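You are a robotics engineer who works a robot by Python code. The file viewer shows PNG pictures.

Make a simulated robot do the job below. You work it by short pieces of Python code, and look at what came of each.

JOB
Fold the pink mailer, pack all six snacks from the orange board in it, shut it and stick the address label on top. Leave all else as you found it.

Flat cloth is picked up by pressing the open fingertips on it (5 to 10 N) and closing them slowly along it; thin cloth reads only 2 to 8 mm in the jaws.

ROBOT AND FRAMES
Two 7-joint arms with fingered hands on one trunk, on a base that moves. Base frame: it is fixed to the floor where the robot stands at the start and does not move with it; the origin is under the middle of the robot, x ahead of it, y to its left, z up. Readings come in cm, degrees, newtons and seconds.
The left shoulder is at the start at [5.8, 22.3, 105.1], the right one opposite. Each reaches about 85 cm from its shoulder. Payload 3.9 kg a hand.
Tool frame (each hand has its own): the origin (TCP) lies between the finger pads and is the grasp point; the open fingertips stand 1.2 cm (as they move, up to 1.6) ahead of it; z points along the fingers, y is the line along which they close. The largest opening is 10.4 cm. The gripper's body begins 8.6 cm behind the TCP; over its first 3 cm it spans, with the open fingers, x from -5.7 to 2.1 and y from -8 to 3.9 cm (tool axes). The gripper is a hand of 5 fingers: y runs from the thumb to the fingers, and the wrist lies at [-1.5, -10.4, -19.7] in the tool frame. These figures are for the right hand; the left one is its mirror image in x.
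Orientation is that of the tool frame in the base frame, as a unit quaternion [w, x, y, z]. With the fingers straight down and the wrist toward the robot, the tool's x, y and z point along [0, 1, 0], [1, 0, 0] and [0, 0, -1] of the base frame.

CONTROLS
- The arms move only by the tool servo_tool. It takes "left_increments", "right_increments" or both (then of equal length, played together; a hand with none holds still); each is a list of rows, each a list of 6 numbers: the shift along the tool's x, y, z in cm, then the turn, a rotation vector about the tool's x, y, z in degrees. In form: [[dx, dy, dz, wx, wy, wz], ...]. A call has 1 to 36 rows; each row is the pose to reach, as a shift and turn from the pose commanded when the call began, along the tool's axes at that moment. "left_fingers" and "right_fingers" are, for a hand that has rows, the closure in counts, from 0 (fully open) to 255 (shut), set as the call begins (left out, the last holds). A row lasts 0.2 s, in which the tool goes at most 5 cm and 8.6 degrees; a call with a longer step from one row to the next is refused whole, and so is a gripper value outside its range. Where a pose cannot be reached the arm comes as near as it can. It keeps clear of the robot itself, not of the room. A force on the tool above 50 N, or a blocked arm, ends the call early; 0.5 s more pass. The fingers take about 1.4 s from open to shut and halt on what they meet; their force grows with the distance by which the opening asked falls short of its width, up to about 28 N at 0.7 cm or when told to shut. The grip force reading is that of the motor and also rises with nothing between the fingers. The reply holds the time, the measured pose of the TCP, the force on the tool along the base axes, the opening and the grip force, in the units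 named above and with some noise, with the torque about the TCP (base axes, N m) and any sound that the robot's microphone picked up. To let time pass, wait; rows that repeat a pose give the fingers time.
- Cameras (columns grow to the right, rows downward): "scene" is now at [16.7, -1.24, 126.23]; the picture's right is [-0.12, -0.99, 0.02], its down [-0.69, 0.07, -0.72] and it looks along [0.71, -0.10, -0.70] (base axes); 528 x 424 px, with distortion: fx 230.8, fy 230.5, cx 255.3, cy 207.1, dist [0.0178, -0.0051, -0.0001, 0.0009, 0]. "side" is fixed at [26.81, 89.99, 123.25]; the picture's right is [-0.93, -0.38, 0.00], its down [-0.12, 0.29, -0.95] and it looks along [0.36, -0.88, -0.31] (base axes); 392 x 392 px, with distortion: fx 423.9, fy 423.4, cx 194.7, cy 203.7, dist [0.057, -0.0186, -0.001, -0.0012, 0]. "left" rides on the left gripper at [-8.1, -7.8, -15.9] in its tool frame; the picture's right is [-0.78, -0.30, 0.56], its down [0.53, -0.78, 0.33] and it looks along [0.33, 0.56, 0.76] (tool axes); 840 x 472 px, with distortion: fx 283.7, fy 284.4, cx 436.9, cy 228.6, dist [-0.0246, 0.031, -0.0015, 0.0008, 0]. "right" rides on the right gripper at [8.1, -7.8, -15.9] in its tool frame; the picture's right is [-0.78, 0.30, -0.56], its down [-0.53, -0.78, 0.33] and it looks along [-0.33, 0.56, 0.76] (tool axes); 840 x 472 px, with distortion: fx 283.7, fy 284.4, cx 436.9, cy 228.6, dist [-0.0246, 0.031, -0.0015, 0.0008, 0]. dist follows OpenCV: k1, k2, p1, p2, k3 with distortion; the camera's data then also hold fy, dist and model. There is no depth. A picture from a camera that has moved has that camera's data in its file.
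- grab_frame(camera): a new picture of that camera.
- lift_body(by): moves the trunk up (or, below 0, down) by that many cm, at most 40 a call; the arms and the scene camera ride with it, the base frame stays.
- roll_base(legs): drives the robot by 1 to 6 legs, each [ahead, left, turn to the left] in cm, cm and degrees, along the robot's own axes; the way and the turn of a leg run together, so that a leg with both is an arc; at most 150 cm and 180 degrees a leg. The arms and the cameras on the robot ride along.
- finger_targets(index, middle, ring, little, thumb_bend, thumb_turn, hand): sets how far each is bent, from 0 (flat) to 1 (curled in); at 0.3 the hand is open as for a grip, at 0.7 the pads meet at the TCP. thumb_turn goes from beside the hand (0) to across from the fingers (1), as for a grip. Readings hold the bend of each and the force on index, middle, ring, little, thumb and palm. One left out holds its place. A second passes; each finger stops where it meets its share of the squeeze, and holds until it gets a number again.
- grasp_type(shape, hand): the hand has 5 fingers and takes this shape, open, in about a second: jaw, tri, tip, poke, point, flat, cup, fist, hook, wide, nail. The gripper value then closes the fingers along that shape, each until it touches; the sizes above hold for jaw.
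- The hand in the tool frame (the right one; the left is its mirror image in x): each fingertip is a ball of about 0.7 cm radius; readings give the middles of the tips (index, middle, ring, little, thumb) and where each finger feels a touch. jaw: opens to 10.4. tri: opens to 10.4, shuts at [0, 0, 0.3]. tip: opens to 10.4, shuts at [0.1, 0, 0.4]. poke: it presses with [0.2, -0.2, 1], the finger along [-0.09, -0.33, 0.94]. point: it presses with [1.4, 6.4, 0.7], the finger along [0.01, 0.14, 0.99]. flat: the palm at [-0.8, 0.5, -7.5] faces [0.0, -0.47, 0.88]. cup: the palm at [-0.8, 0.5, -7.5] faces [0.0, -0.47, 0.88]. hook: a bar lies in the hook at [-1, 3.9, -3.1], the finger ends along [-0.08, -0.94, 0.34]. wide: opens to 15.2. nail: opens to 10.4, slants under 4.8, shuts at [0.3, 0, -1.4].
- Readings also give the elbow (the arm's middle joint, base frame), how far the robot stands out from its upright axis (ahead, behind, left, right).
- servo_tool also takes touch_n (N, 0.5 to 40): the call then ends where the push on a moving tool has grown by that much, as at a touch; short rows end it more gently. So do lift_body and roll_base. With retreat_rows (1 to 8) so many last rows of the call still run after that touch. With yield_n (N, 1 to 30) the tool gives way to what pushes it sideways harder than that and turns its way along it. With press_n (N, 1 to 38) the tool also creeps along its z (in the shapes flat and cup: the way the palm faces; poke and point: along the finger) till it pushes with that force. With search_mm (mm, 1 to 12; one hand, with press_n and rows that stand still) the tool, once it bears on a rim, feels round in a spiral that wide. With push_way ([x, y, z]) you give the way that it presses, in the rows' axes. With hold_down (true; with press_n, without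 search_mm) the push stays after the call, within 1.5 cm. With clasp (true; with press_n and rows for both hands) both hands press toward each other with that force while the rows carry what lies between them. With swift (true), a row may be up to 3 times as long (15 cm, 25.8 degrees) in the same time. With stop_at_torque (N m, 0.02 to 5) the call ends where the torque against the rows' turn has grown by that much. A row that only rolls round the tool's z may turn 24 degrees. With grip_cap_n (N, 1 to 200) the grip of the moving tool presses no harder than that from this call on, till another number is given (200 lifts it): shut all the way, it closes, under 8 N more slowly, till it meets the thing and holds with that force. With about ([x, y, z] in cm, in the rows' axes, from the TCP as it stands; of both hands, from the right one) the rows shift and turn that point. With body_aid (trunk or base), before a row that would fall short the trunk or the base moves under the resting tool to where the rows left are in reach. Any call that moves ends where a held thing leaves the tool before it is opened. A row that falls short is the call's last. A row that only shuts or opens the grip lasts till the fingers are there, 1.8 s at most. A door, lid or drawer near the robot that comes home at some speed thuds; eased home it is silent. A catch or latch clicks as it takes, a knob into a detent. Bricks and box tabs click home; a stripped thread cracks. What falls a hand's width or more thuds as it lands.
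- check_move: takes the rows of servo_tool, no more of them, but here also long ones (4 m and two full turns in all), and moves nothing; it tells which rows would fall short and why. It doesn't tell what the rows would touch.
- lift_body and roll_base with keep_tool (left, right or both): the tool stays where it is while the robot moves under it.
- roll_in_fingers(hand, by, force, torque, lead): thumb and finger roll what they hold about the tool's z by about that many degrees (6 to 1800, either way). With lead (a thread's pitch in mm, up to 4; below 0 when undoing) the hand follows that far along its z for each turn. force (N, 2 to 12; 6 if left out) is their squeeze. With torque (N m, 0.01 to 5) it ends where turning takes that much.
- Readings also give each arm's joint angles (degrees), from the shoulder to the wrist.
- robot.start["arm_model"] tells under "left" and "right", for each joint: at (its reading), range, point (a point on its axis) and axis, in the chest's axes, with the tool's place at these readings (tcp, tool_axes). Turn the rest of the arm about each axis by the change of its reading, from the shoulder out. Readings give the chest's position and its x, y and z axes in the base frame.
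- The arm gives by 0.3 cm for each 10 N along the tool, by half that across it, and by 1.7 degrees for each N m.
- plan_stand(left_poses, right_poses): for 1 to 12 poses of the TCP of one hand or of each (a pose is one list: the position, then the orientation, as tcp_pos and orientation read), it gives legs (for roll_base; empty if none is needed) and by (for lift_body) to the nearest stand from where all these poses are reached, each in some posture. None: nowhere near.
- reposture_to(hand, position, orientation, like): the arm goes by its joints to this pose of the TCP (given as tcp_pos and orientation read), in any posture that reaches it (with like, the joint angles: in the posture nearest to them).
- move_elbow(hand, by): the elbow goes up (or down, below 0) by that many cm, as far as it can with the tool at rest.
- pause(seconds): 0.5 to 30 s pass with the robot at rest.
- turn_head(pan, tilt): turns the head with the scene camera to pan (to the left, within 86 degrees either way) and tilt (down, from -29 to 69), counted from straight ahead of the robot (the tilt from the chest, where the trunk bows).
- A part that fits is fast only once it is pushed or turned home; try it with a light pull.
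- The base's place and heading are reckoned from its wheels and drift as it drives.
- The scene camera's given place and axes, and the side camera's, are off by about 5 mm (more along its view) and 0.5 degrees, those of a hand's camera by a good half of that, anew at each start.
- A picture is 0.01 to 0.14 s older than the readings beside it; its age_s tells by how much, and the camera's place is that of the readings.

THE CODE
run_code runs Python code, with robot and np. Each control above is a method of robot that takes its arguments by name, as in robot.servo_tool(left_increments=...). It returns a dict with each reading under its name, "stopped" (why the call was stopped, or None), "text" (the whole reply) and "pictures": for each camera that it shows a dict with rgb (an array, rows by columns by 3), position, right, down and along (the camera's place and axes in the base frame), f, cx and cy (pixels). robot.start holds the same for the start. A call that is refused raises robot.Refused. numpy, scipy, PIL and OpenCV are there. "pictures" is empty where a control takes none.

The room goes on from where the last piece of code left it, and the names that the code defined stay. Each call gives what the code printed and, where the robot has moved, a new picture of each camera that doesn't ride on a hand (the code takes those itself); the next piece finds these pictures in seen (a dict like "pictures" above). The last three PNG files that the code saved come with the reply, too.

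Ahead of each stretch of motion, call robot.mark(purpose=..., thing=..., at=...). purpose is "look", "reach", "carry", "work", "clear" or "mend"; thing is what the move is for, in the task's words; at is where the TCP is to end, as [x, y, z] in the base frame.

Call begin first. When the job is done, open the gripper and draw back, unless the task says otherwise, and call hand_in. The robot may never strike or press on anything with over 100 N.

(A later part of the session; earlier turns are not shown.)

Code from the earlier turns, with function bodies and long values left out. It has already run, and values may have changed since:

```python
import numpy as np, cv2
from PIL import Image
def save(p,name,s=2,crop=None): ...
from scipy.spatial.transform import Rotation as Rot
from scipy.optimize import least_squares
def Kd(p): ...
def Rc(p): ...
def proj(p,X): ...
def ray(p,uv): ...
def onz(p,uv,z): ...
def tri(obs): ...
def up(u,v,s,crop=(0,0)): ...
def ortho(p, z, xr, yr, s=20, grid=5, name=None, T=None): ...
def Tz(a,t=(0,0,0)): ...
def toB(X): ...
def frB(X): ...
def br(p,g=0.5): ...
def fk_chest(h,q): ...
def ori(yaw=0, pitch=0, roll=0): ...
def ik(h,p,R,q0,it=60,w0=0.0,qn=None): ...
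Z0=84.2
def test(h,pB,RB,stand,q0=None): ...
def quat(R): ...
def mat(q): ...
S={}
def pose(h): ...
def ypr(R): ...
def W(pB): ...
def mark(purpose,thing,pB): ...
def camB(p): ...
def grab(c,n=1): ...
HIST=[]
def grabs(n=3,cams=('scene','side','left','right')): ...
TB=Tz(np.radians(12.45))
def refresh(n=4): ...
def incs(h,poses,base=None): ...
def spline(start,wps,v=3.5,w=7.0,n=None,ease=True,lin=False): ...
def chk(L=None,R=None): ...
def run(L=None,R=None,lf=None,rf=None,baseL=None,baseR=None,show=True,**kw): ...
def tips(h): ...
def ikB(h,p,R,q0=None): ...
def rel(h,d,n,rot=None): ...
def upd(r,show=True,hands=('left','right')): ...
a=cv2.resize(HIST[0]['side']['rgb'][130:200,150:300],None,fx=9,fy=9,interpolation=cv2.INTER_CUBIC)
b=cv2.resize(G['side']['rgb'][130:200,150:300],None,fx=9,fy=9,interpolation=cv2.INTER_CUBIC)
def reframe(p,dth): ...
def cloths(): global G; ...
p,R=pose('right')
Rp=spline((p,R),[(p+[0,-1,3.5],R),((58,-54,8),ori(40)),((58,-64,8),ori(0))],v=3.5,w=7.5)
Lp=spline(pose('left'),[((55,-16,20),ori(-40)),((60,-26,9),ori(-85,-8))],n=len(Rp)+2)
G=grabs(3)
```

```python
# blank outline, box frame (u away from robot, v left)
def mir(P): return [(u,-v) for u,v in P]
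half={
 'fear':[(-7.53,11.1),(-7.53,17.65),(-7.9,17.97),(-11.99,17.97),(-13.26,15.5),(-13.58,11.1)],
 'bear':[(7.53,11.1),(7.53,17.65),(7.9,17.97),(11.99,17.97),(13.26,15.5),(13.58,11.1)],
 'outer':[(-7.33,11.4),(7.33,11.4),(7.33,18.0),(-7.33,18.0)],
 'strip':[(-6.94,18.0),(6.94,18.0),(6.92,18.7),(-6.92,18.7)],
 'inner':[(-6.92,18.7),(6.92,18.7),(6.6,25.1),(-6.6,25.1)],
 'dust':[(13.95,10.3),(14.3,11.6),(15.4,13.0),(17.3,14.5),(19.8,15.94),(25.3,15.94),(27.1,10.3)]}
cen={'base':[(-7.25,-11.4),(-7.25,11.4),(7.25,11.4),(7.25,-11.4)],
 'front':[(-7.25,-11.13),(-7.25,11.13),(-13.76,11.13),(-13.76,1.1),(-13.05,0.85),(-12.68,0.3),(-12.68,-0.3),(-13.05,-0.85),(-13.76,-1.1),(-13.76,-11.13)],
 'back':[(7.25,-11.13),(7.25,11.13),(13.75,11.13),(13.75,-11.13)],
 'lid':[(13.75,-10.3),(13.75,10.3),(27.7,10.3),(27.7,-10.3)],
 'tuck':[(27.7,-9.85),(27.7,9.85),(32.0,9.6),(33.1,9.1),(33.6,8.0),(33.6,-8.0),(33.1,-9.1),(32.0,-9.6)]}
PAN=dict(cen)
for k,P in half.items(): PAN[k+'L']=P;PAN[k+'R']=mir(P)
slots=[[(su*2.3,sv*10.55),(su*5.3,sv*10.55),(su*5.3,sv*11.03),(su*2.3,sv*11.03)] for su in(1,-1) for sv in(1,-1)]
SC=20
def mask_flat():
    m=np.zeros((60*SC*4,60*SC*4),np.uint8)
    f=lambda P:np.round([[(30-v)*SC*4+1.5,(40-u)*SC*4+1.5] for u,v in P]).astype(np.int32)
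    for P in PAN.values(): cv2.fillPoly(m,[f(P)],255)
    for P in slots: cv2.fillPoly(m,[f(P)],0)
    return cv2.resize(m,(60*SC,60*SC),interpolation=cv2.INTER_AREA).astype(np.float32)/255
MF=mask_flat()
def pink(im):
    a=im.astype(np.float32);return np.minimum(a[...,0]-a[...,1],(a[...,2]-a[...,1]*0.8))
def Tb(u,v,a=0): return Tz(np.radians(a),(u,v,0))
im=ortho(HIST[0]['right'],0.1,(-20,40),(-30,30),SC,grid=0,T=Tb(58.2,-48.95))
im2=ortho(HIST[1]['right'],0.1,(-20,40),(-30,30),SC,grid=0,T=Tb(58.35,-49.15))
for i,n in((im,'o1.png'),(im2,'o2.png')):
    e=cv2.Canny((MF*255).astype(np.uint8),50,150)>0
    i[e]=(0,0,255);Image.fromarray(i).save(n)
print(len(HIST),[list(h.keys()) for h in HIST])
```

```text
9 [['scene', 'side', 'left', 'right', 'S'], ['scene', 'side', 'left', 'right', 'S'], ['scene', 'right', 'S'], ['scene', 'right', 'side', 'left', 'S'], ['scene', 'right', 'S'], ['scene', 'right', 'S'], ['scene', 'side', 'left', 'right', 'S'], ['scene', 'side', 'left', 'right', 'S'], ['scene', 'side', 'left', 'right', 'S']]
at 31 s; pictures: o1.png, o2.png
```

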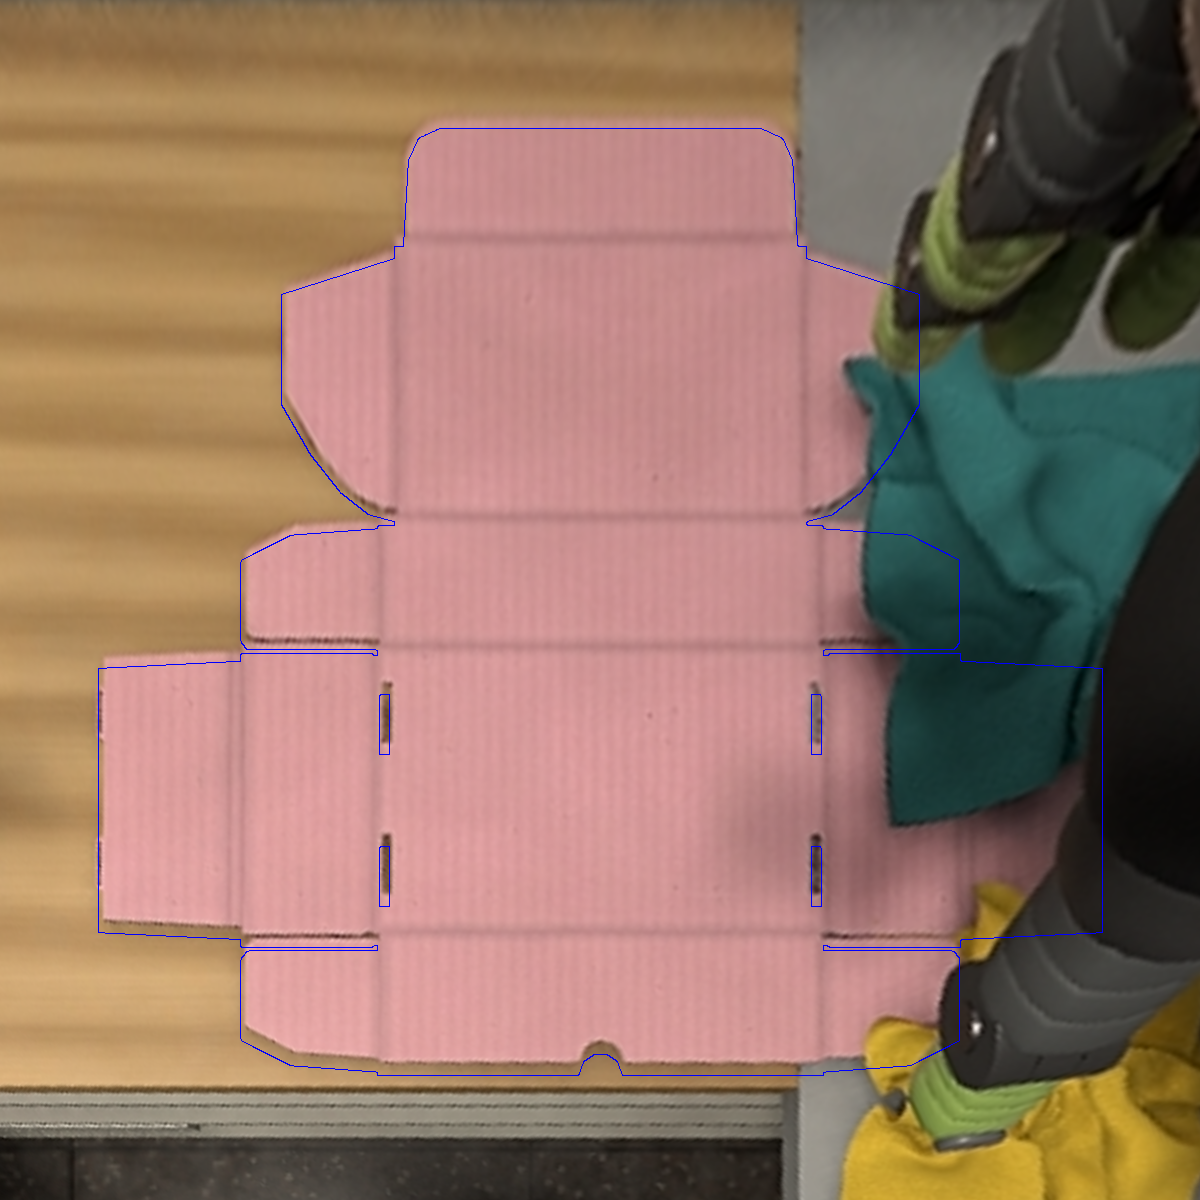

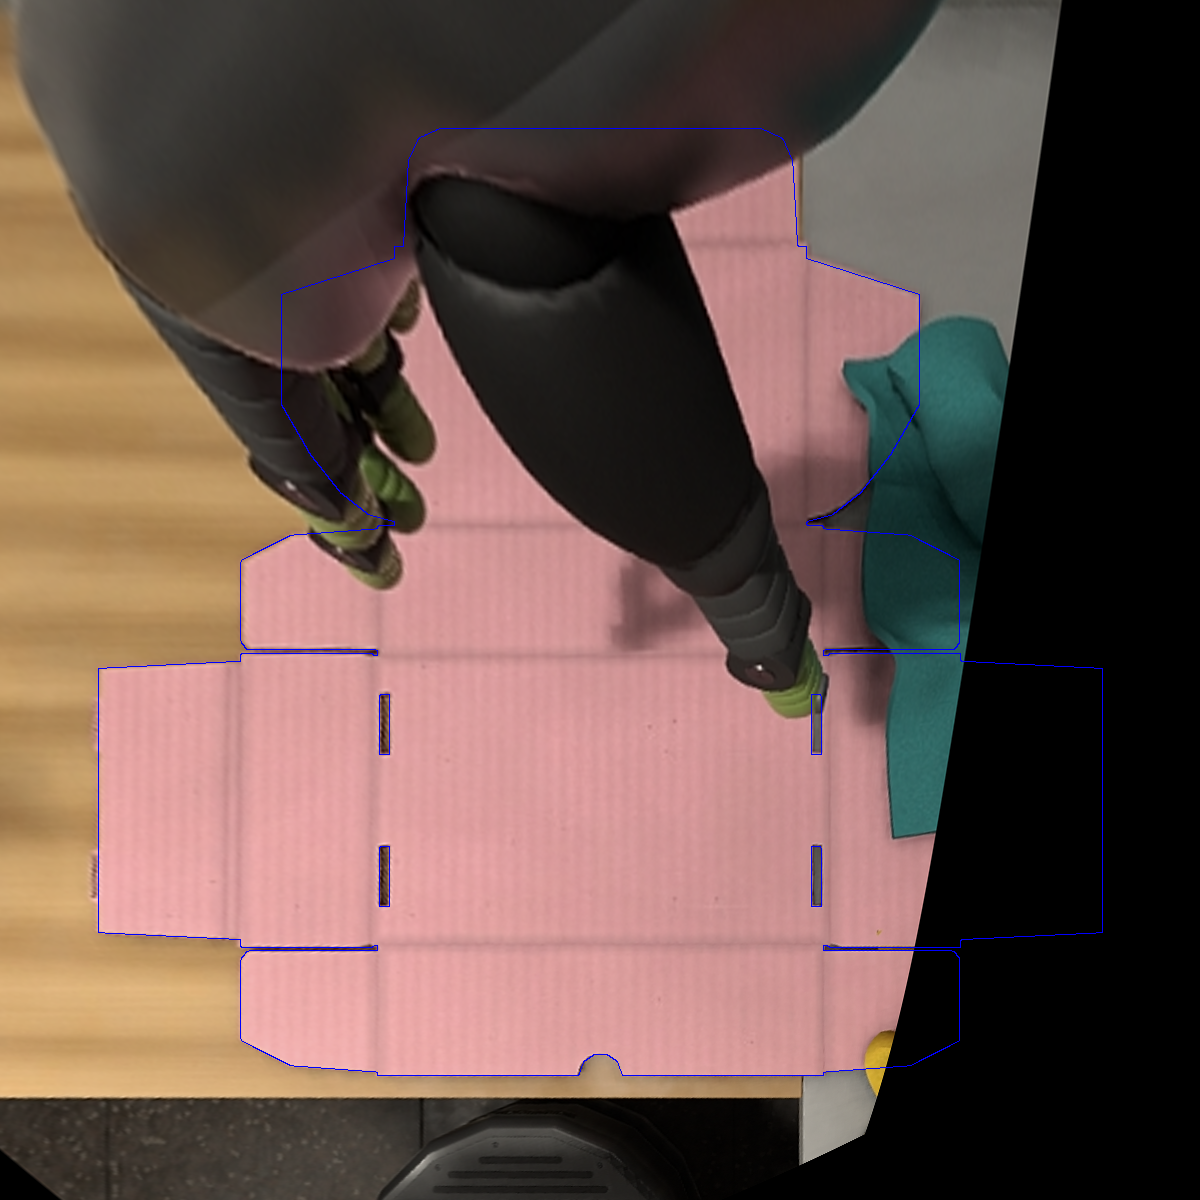

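```python
LM=[]
for sv in(1,-1):
    for su in(1,-1):
        LM+=[(su*6.6,sv*25.1),(su*3.8,sv*10.8),(su*7.3,sv*18.0)]
        LM+=[(su*12.3,sv*17.3)]
    LM+=[(25.3,sv*15.94),(27.3,sv*10.2),(33.0,sv*9.0),(14.0,sv*11.2)]
LM+=[(-13.3,0)]
LM=np.array(LM)
def match(p,T,srch=1.4,hw=2.0,thr=0.8):
    im=ortho(p,0.1,(-20,40),(-30,30),SC,grid=0,T=T).astype(np.float32)
    f=np.clip((im[...,0]-im[...,1])/(im[...,0]+im[...,1]+20)+(im[...,2]-im[...,1])/(im[...,0]+im[...,1]+20),-0.1,0.3)*np.clip(im[...,0]/110,0,1)
    valid=im.sum(2)>0
    out=[]
    for i,(u,v) in enumerate(LM):
        r,c=int(round((40-u)*SC)),int(round((30-v)*SC));h=int(hw*SC);s=int(srch*SC)
        if not valid[r-h-s:r+h+s,c-h-s:c+h+s].all(): continue
        t=cv2.GaussianBlur(MF,(0,0),1.5)[r-h:r+h+1,c-h:c+h+1]
        w=f[r-h-s:r+h+s+1,c-h-s:c+h+s+1]
        m=cv2.matchTemplate(w,t,cv2.TM_CCOEFF_NORMED)
        _,mx,_,(x,y)=cv2.minMaxLoc(m)
        if mx<thr or x in(0,2*s) or y in(0,2*s): continue
        dx=0.5*(m[y,x-1]-m[y,x+1])/(m[y,x-1]-2*m[y,x]+m[y,x+1]);dy=0.5*(m[y-1,x]-m[y+1,x])/(m[y-1,x]-2*m[y,x]+m[y+1,x])
        X=np.array([u-(y+dy-s)/SC,v-(x+dx-s)/SC,0.1])
        out.append((i,proj(p,T[:3,:3]@X+T[:3,3])[0],mx))
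    return out
st0={0:(58.4,-49.15,0),1:(58.1,-46.9,-0.6),2:(58.0,-43.8,-0.3)}
views=[(0,0),(1,0),(3,0),(4,0),(6,1),(7,2),(8,2)]
OBS=[]
for hi,st in views:
    for c in('scene','left','right'):
        if c not in HIST[hi]: continue
        if c=='left' and hi in(1,3): continue
        o=match(HIST[hi][c],Tb(*st0[st]),thr=0.8 if c!='scene' else 0.75)
        print(hi,c,len(o))
        OBS.append((hi,st,c,o))
def corr(p,x):
    q=dict(p);R=Rc(p)
    q['position']=p['position']+x[3:6]@R
    R2=Rot.from_rotvec(np.radians(x[:3])).as_matrix()@R
    q['right'],q['down'],q['along']=R2
    return q
def toolcam(h):
    m=-1 if h=='left' else 1
    p=dict(P_left if h=='left' else P_right)
    q=HIST[8][h];s=HIST[8]['S'];pp=toB(s[h+'_tcp_pos'])-[0,0,Z0];R=TB[:3,:3].T@mat(s[h+'_orientation'])
    p['position']=R.T@(q['position']-pp)
    for k in('right','down','along'):p[k]=R.T@q[k]
    return p
for h in('left','right'):
    tc=toolcam(h);print(h,tc['position'],tc['along'])
    im=cv2.resize(br(HIST[8 if h=='left' else 3][h],0.7)['rgb'],None,fx=6,fy=6,interpolation=cv2.INTER_CUBIC)
    tp=np.array(HIST[8 if h=='left' else 3]['S'][h+'_fingertips'])
    for X in tp:
        uv=proj(tc,X)[0];rr=0.7*284/np.linalg.norm(X-tc['position'])
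        cv2.circle(im,tuple(int(round(x)) for x in (uv+.5)*6-.5),int(rr*6),(255,0,0),1)
    Image.fromarray(im[170*6:410*6,340*6:540*6]).save(h+'.png')
```

```text
0 scene 8
0 left 10
0 right 18
1 scene 8
1 right 13
3 scene 9
3 right 5
4 scene 7
4 right 3
6 scene 8
6 left 10
6 right 4
7 scene 11
7 left 11
7 right 4
8 scene 12
8 left 10
8 right 7
left [ -8.1   -7.75 -15.79] [0.34 0.55 0.76]
right [  8.    -7.78 -15.86] [-0.34  0.55  0.76]
at 31 s; pictures: left.png, right.png
```

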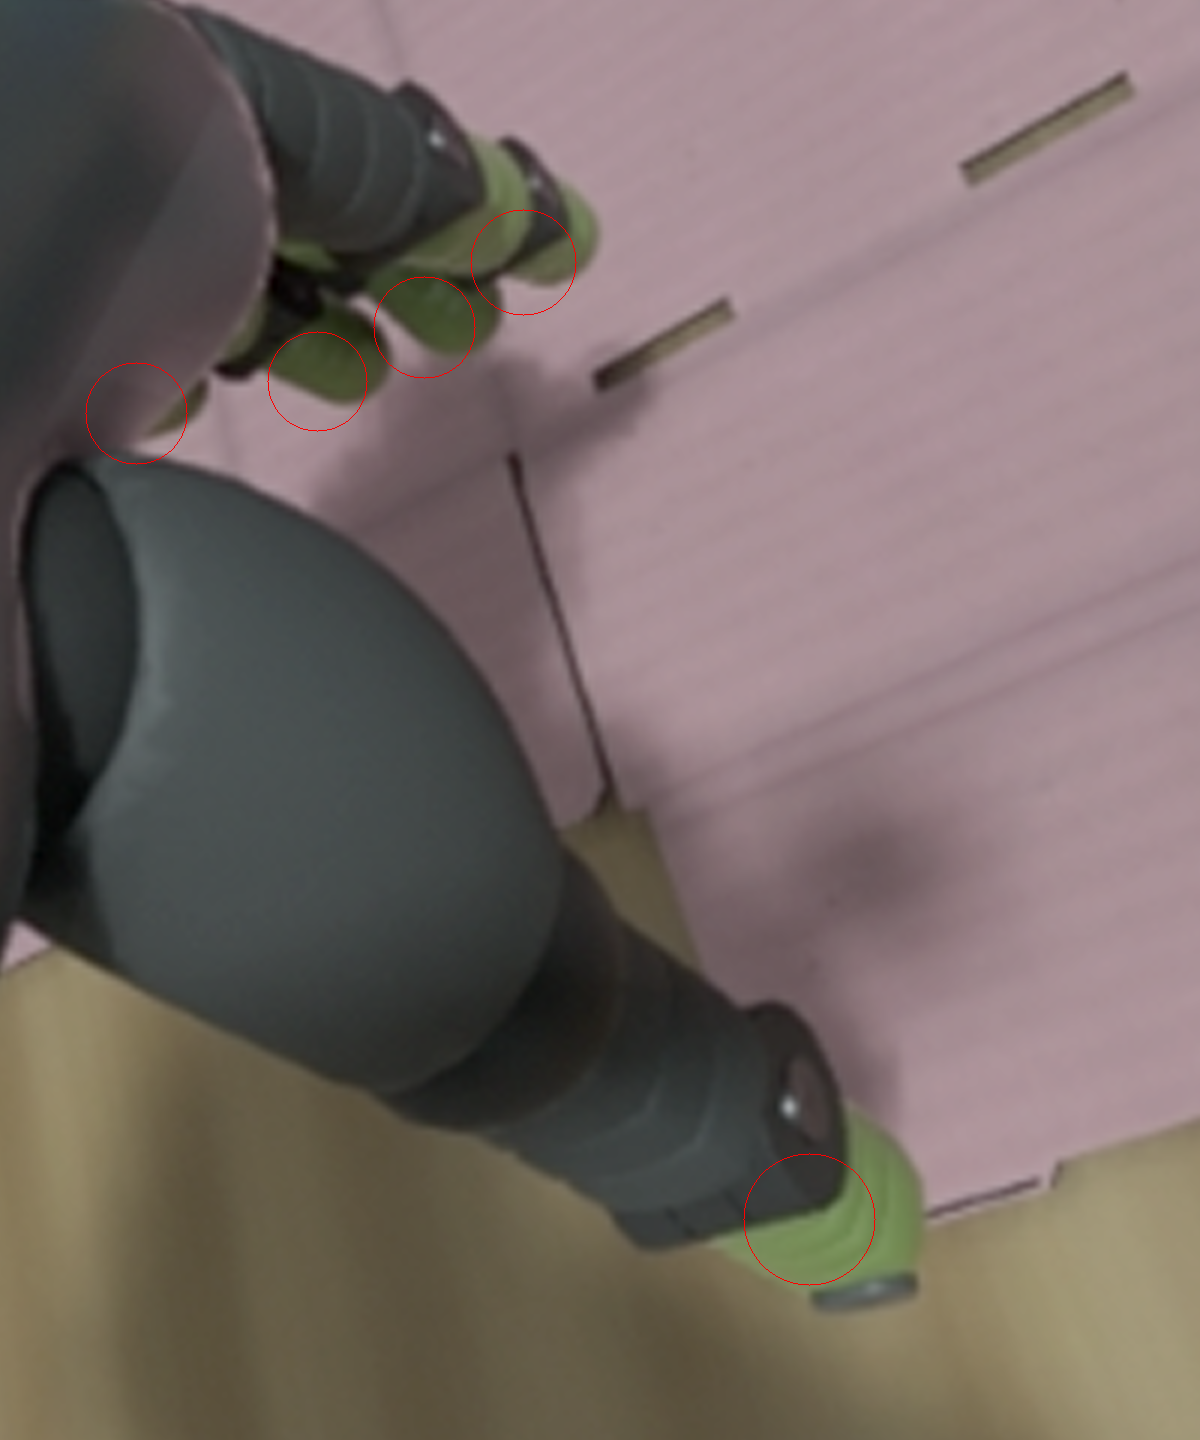

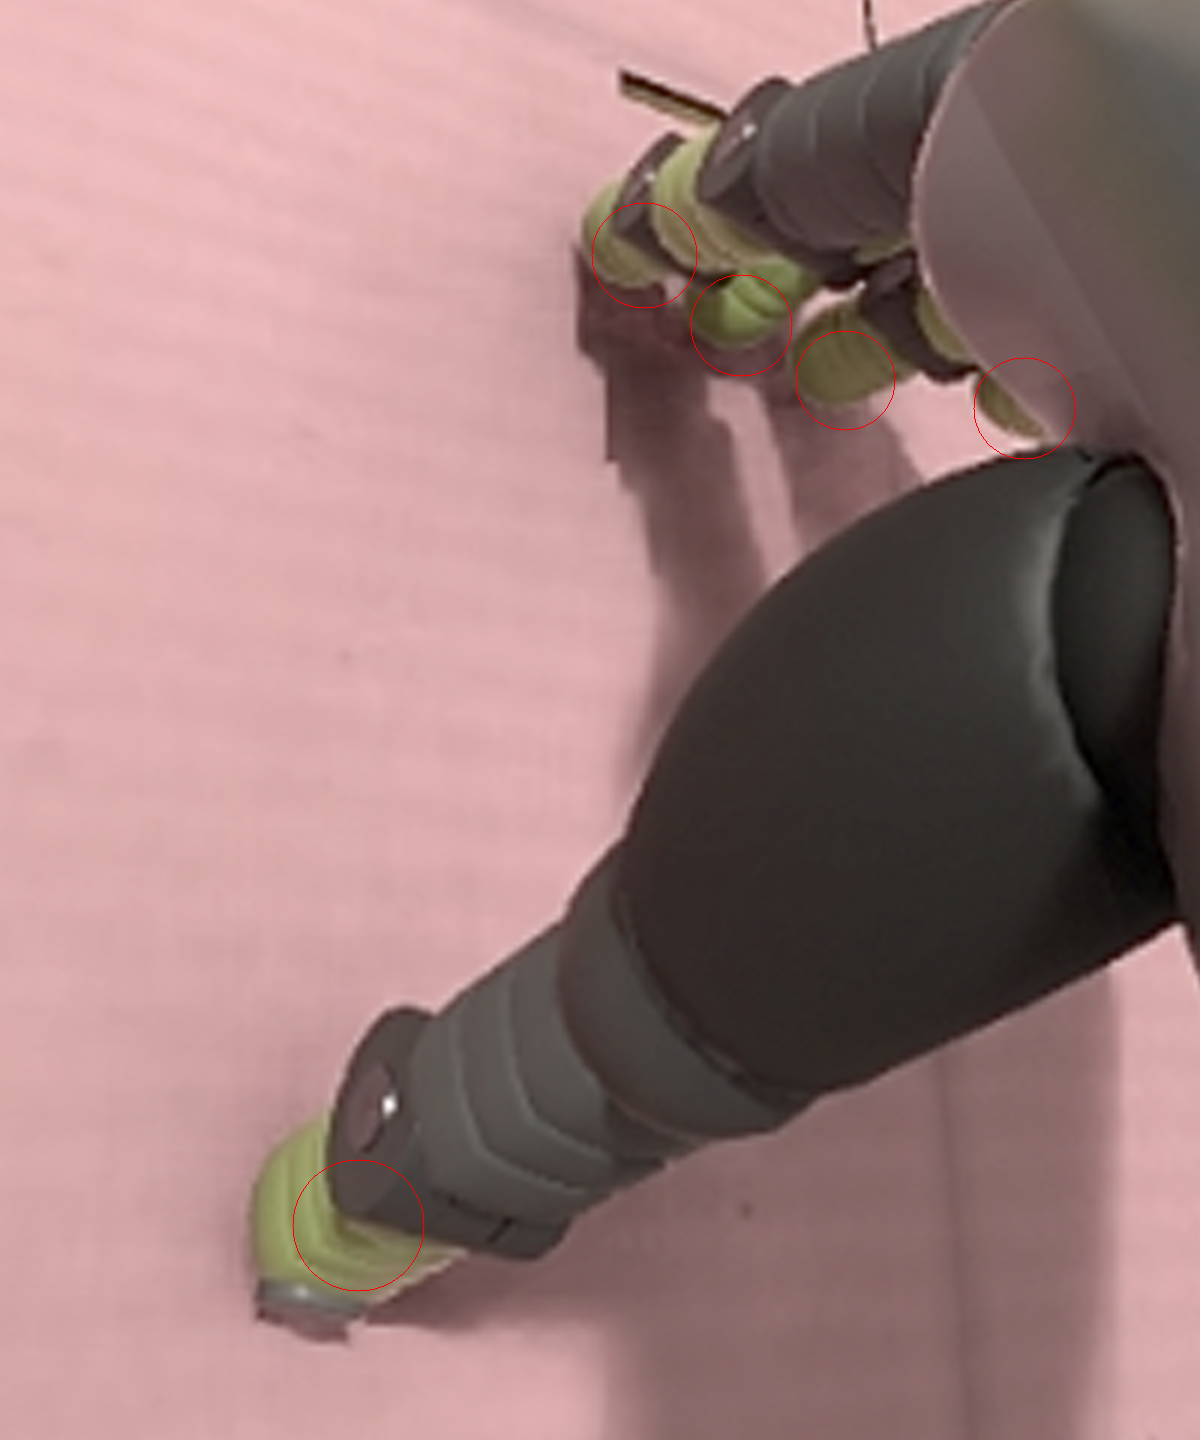

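```python
cams=['scene','left','right']
nL=len(LM)
symidx={};sym=[]
for i,(u,v) in enumerate(LM):
    k=(round(u,2),round(abs(v),2));symidx.setdefault(k,len(symidx));sym.append(symidx[k])
ns=len(symidx)
def unpack(x):
    return x[:18].reshape(3,6),x[18:27].reshape(3,3),x[27],x[28],x[29:29+2*ns].reshape(ns,2),x[29+2*ns:].reshape(-1,6)
def res(x,det=False):
    C,B,z,sc,dl,dp=unpack(x);out=[];D=[]
    L=(LM+dl[sym]*np.c_[np.ones(nL),np.sign(LM[:,1])])*(1+sc)
    for k,(hi,st,c,o) in enumerate(OBS):
        p=corr(corr(HIST[hi][c],C[cams.index(c)]),dp[k]);T=Tb(*(np.array(st0[st])+B[st]))
        X=np.c_[L[[i for i,_,_ in o]],np.full(len(o),z)]@T[:3,:3].T+T[:3,3]
        e=proj(p,X)-np.array([uv for _,uv,_ in o]);out.append(e.ravel()/0.5);D.append((hi,c,np.round(np.linalg.norm(e,axis=1),1)))
    if det: return D
    pr=np.array([[.5]*3+[.5]*3,[.3]*3+[.3]*3,[.3]*3+[.3]*3])
    return np.r_[np.concatenate(out),(C/pr).ravel(),(z-0.1)/0.1,sc/0.02,dl.ravel()/0.1,(dp/np.array([.12]*3+[.06]*3)).ravel()]
x0=np.zeros(29+2*ns+6*len(OBS));x0[27]=0.1
sol=least_squares(res,x0,loss='soft_l1',f_scale=1.5)
C,B,z,sc,dl,dp=unpack(sol.x);print(C,B,z,sc,np.round(dl,2).tolist(),sep='\n');print(dp)
for d in res(sol.x,True):print(d)
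```

```text
[[ 0.8  -0.43  0.42  0.32 -0.5  -0.22]
 [ 0.24  0.2   0.18 -0.25  0.09  0.17]
 [-0.   -0.14  0.21  0.05  0.29  0.25]]
[[ 0.27 -0.24  0.24]
 [ 0.22 -0.23  0.1 ]
 [ 0.1  -0.34  0.36]]
0.10569525817770672
-0.009597445178422676
[[0.09, -0.02], [0.01, -0.03], [0.07, -0.04], [-0.02, -0.06], [-0.02, 0.01], [-0.01, -0.02], [-0.03, -0.04], [0.01, -0.06], [-0.04, 0.01], [0.04, 0.11], [-0.04, 0.19], [0.01, 0.09], [-0.08, 0.0]]
[[ 0.02  0.    0.01 -0.    0.01 -0.01]
 [-0.01  0.01 -0.01 -0.01  0.    0.  ]
 [-0.07 -0.    0.07  0.02 -0.02 -0.01]
 [-0.   -0.03 -0.04 -0.    0.01 -0.01]
 [-0.02 -0.01  0.02 -0.03  0.    0.09]
 [-0.02  0.    0.01  0.01 -0.01 -0.  ]
 [-0.02 -0.06 -0.07  0.02 -0.03 -0.03]
 [-0.01 -0.03 -0.    0.01 -0.01 -0.01]
 [ 0.09  0.03  0.01 -0.03  0.07  0.01]
 [ 0.   -0.01 -0.02  0.   -0.    0.  ]
 [ 0.03 -0.02  0.01  0.   -0.   -0.  ]
 [ 0.02  0.03  0.   -0.01 -0.    0.01]
 [ 0.03  0.    0.03 -0.   -0.    0.01]
 [ 0.01  0.01  0.02  0.   -0.01  0.01]
 [-0.04  0.01 -0.05  0.   -0.04 -0.03]
 [ 0.02  0.04  0.04 -0.   -0.    0.01]
 [ 0.01  0.04  0.   -0.01  0.01 -0.01]
 [ 0.03 -0.02  0.04  0.02  0.04 -0.01]]
(0, 'scene', array([0.2, 0.2, 0.1, 0.2, 0.6, 0.7, 0.8, 0.2]))
(0, 'left', array([0.1, 0.1, 0.2, 0.2, 0.2, 0.1, 0.2, 0. , 0. , 0.4]))
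(0, 'right', array([0.2, 0.3, 0.4, 0.3, 0.2, 0.5, 0.6, 0.3, 0.2, 0.3, 0.3, 0.2, 0.4, 0.5, 0.1, 0.3, 1.1, 0.3]))
(1, 'scene', array([0.6, 0.4, 0. , 0.3, 0.4, 0.5, 1.1, 0.3]))
(1, 'right', array([0.3, 0.6, 0.4, 0.3, 0.2, 1.1, 0.6, 0.4, 0.4, 1. , 0.7, 4.2, 2.1]))
(3, 'scene', array([0.5, 0.3, 0.4, 0.2, 0.1, 1.6, 0.5, 0.9, 0.2]))
(3, 'right', array([0.1, 0.5, 2.3, 0.3, 0.1]))
(4, 'scene', array([0.2, 0.4, 0.3, 0.1, 1.5, 0.7, 0.3]))
(4, 'right', array([0.2, 0.2, 0.3]))
(6, 'scene', array([0.2, 0.1, 0.6, 0.2, 0.1, 0.5, 0.1, 0.1]))
(6, 'left', array([0.2, 0.2, 0.2, 0.3, 0.1, 0.3, 0.2, 0.1, 0.2, 0.2]))
(6, 'right', array([0.1, 0.2, 0.2, 0.1]))
(7, 'scene', array([0.3, 0.4, 0.5, 0. , 0.6, 0.4, 0.1, 0.8, 0.2, 0.2, 0.3]))
(7, 'left', array([0.1, 0.1, 0.3, 0.2, 0.1, 0.2, 0.1, 0.3, 0.1, 0.5, 0.3]))
(7, 'right', array([0.1, 0.4, 0.3, 0.2]))
(8, 'scene', array([0.2, 0.3, 0.3, 0.1, 0.4, 0.4, 0. , 0.2, 0.4, 0.1, 0.4, 0.2]))
(8, 'left', array([0.4, 1.7, 0.3, 0.1, 0.1, 0.5, 0.2, 0.5, 0.1, 0.2]))
(8, 'right', array([0.2, 0.1, 0.2, 0. , 0.4, 0.2, 0.4]))
at 31 s; pictures: none, as the robot has not moved
```

```python
CAL={c:C[i].copy() for i,c in enumerate(cams)};CAL['side']=np.zeros(6)
for hh in HIST:
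    for c in cams:
        if c in hh: hh[c+'_raw']=hh[c];hh[c]=corr(hh[c],CAL[c])
def grabs(n=3,cams=('scene','side','left','right')):
    d={}
    for c in cams: d[c+'_raw']=grab(c,n);d[c]=corr(d[c+'_raw'],CAL[c])
    d['S']=dict(S);HIST.append(d);return d
PAN={k:(np.array(P)*0.9904).tolist() for k,P in PAN.items()};slots=(np.array(slots)*0.9904).tolist();LM=LM*0.9904;MF=mask_flat()
def at(pt,loc,R): return (np.array(pt,float)-R@np.array(loc,float),R)
NL=np.array([1.1,6.2,1.08])
RL=ori(-90,-8,-4)
mark('reach','pink mailer (hold the cloths back)',(58,-66,0))
Lp=spline(pose('left'),[at((62.3,-34.4,1.2),NL,RL)],v=2.5)
Rp=spline(pose('right'),[((58,-66,2.8),ori(0,0))],n=len(Lp))
run(L=Lp,R=Rp)
r=run(R=spline(pose('right'),[((58,-66,-0.8),ori(0,0))],v=0.45,ease=False),touch_n=3)
p,R=pose('right')
r=run(R=[(p,R)]*3,press_n=6,hold_down=True);print(tips('right'))
G=grabs(2)
save(G['right'],'c.png',2);save(G['left'],'b.png',2)
```

```text
t 31.9 stopped: None
  left B [ 61.29 -28.23   3.12] ypr [-89.95  -8.28  -3.95] F [ 0.58 -0.64 -0.8 ] gap 10.35 ff [0.0, 0.1, 0.1, 0.0, 0.0, 0.1] q [ 81. -10. -69.  23.  92. -77. -61.]
  right B [ 58.12 -65.93   2.86] ypr [0.21 0.09 0.07] F [-0.03 -0.61  0.5 ] gap 15.19 ff [0.0, 0.1, 0.0, 0.0, 0.0, 0.0] q [ 55.  68. -55.  87.  66. -53.  19.]
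t 34.5 stopped: stopped in row 9 (right hand): the force on the tool changed by as much as was asked; the commanded pose now lies on the row's line, as far along as the tool got
  left B [ 61.38 -28.25   3.21] ypr [-89.95  -8.28  -3.95] F [0.23 0.56 0.7 ] gap 10.35 ff [0.0, 0.0, 0.0, 0.1, 0.1, 0.0] q [ 81. -10. -69.  23.  92. -77. -61.]
  right B [ 58.03 -66.16  -0.18] ypr [-0.43  0.43  0.2 ] F [ 0.42 -0.4   1.6 ] gap 15.19 ff [0.0, 0.1, 0.1, 0.1, 0.0, 0.0] q [ 52.  67. -56.  85.  64. -49.  20.]
t 35.5 stopped: None
   left_mean force : [0.02, 0.08, -0.15]
   right_mean force : [0.22, -0.11, 3.23]
   right_still pressing with : 6
  left B [ 61.36 -28.19   3.22] ypr [-89.95  -8.28  -3.95] F [-0.31 -0.03 -0.4 ] gap 10.35 ff [0.0, 0.0, 0.1, 0.1, 0.0, 0.1] q [ 81. -10. -69.  23.  92. -77. -61.]
  right B [ 57.92 -66.17  -0.36] ypr [-0.36  0.75  0.16] F [ 0.61 -0.03  3.8 ] gap 15.19 ff [0.0, 0.0, 0.0, 0.1, 0.0, 0.0] q [ 52.  67. -56.  85.  63. -48.  20.]
[[ 66.29 -65.67   1.23]
 [ 66.21 -67.3    1.18]
 [ 66.25 -69.03   1.43]
 [ 65.5  -70.76   3.48]
 [ 49.59 -66.15   1.14]]
at 35 s; pictures: scene, side, c.png, b.png
```

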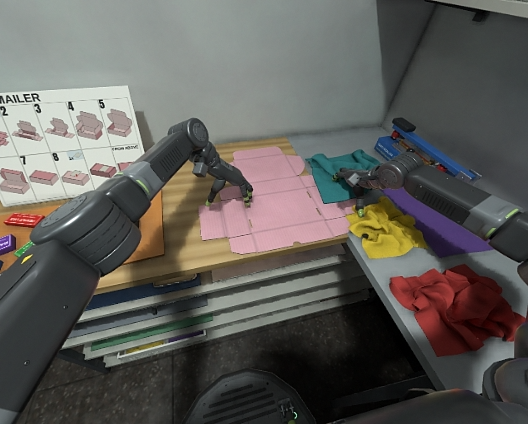

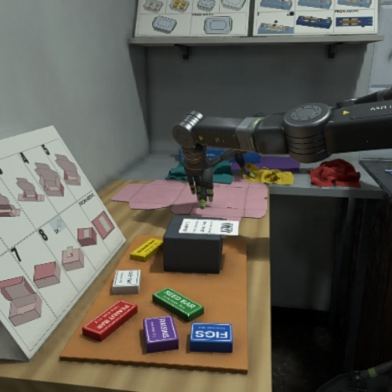

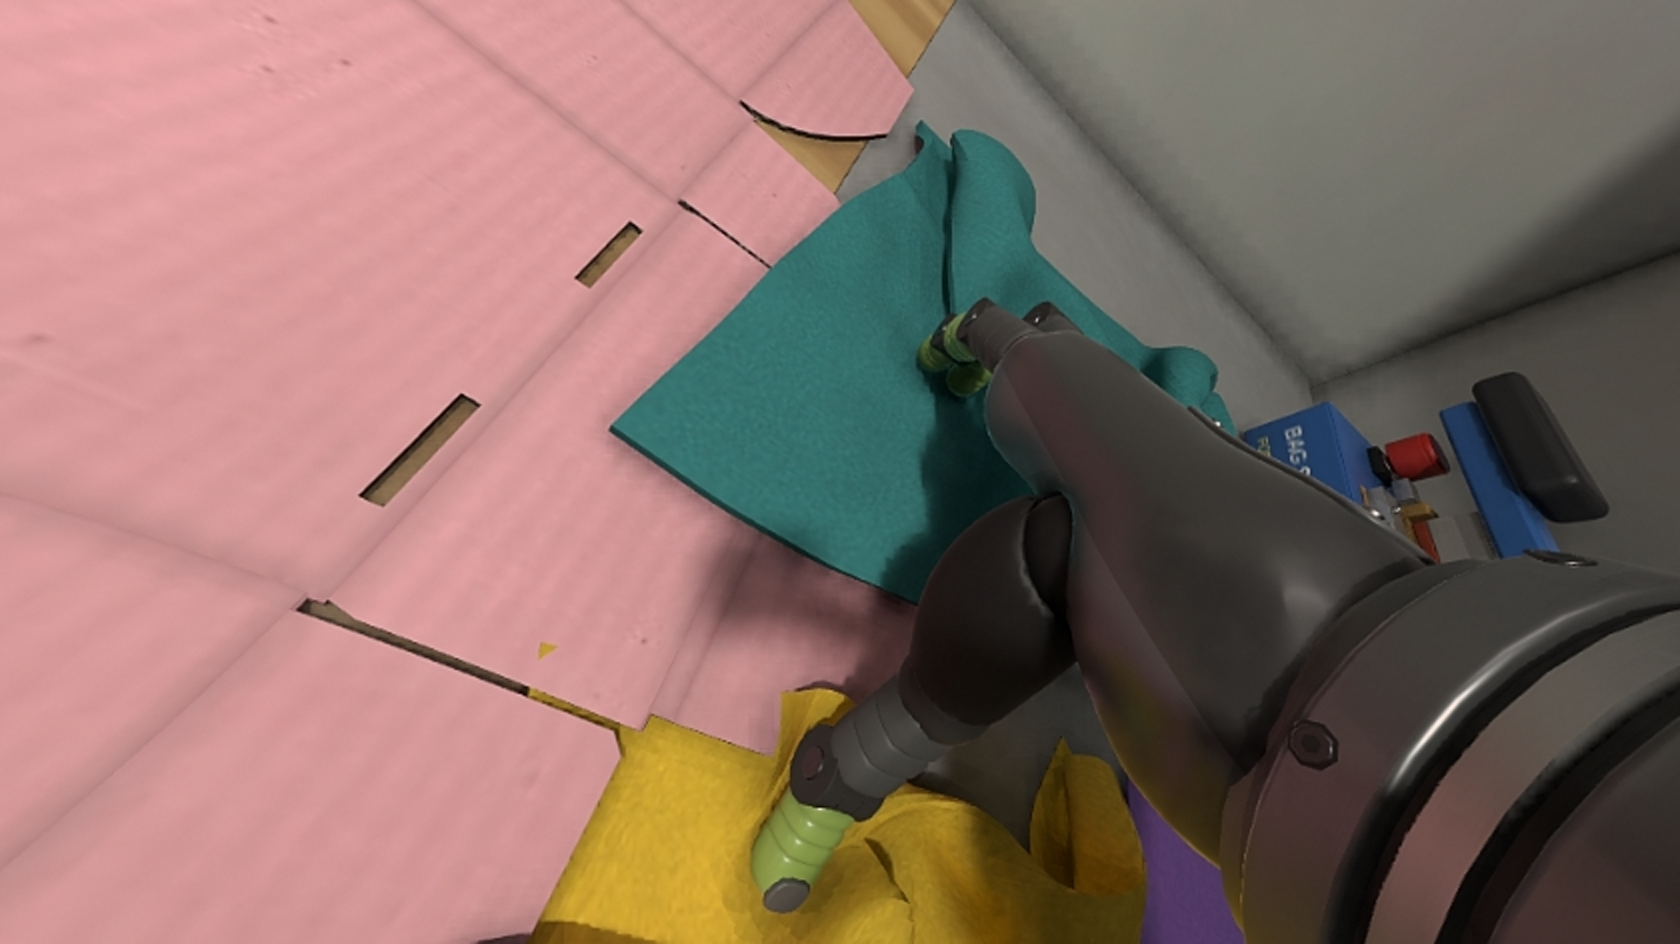

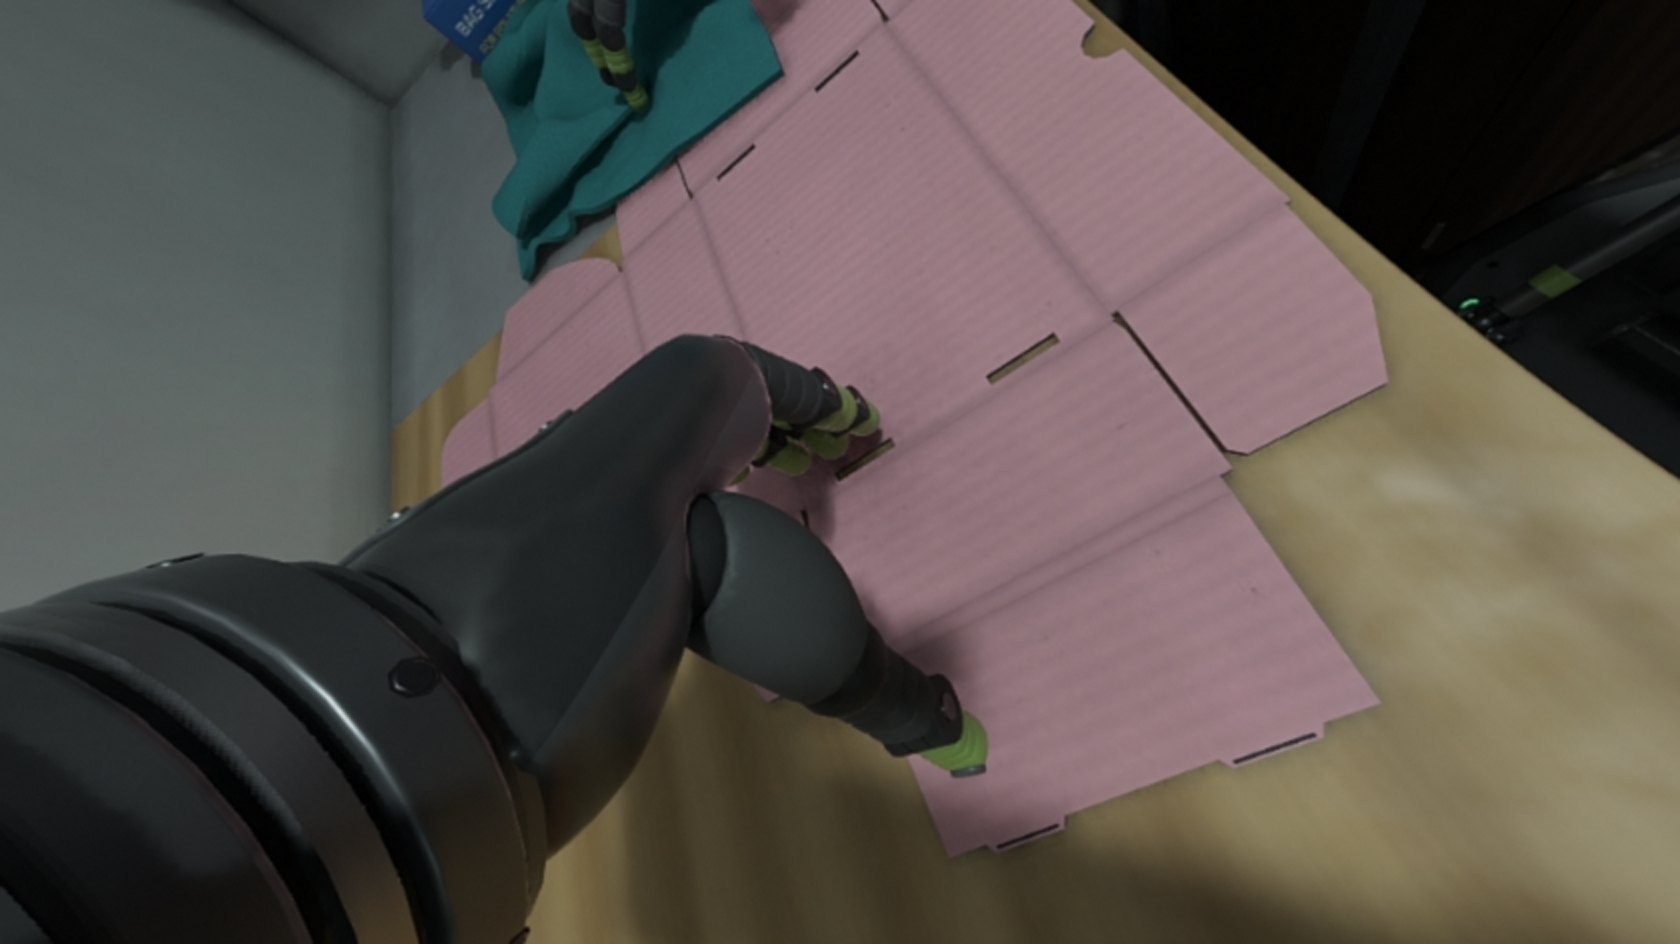

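```python
mark('reach','pink mailer',at((62.3,-34.3,0.1),NL,RL)[0])
r=run(L=spline(pose('left'),[at((62.3,-34.2,-0.5),NL,RL)],v=0.3,ease=False),touch_n=2.5)
print(tips('left'))
mark('carry','pink mailer',(60.5,-19,2))
p,R=pose('left')
r=run(L=[(p,R)]+[(p+np.array([0,0.4*(i+1),0]),R) for i in range(3)]+[(p+np.array([-0.1*(i+1),1.2+0.7*(i+1),0]),R) for i in range(5)],press_n=5,hold_down=True)
print(tips('left'))
G=grabs(2)
save(G['right'],'c.png',2);ortho(G['scene'],0.1,(30,100),(-85,-5),15,name='o1.png');
```

```text
t 37.0 stopped: stopped in row 5 (left hand): the force on the tool changed by as much as was asked; the commanded pose now lies on the row's line, as far along as the tool got
   left_touch : [None, [1.56, 6.18, 1.16], None, None, None]
   right_still pressing with : 6
  left B [ 61.42 -28.28   2.23] ypr [-89.97  -8.04  -3.86] F [-0.03  0.31  0.6 ] gap 10.34 ff [0.0, 0.2, 0.0, 0.0, 0.0, 0.2] q [ 81. -11. -68.  20.  91. -76. -64.]
  right B [ 57.95 -66.14  -0.39] ypr [-0.27  1.    0.22] F [-1.46 -0.6   6.7 ] gap 15.09 ff [0.0, 0.1, 0.1, 0.0, 0.0, 0.0] q [ 51.  67. -56.  85.  63. -48.  20.]
[[ 60.71 -33.95   1.15]
 [ 62.44 -34.08   0.95]
 [ 64.12 -34.18   1.18]
 [ 65.81 -34.2    3.  ]
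 [ 61.41 -22.45   2.85]]
t 39.4 stopped: None
   left_still pressing with : 5
   left_touch : [None, [1.03, 6.1, 1.12], None, None, None]
   right_still pressing with : 6
  left B [ 60.78 -23.54   1.94] ypr [-89.97  -7.82  -3.89] F [ 0.78 -1.09  3.9 ] gap 10.4 ff [0.1, 4.9, 0.0, 0.1, 0.0, 0.0] q [ 77.   1. -68.  39.  90. -77. -57.]
  right B [ 57.99 -66.06  -0.48] ypr [-0.27  1.15  0.04] F [-0.41 -0.01  7.  ] gap 15.21 ff [0.0, 0.1, 0.0, 0.0, 0.0, 0.1] q [ 51.  67. -56.  85.  63. -47.  20.]
[[ 60.07 -29.22   0.88]
 [ 61.83 -29.42   0.69]
 [ 63.48 -29.45   0.91]
 [ 65.18 -29.46   2.73]
 [ 60.77 -17.71   2.54]]
at 39 s; pictures: scene, side, c.png, o1.png
```

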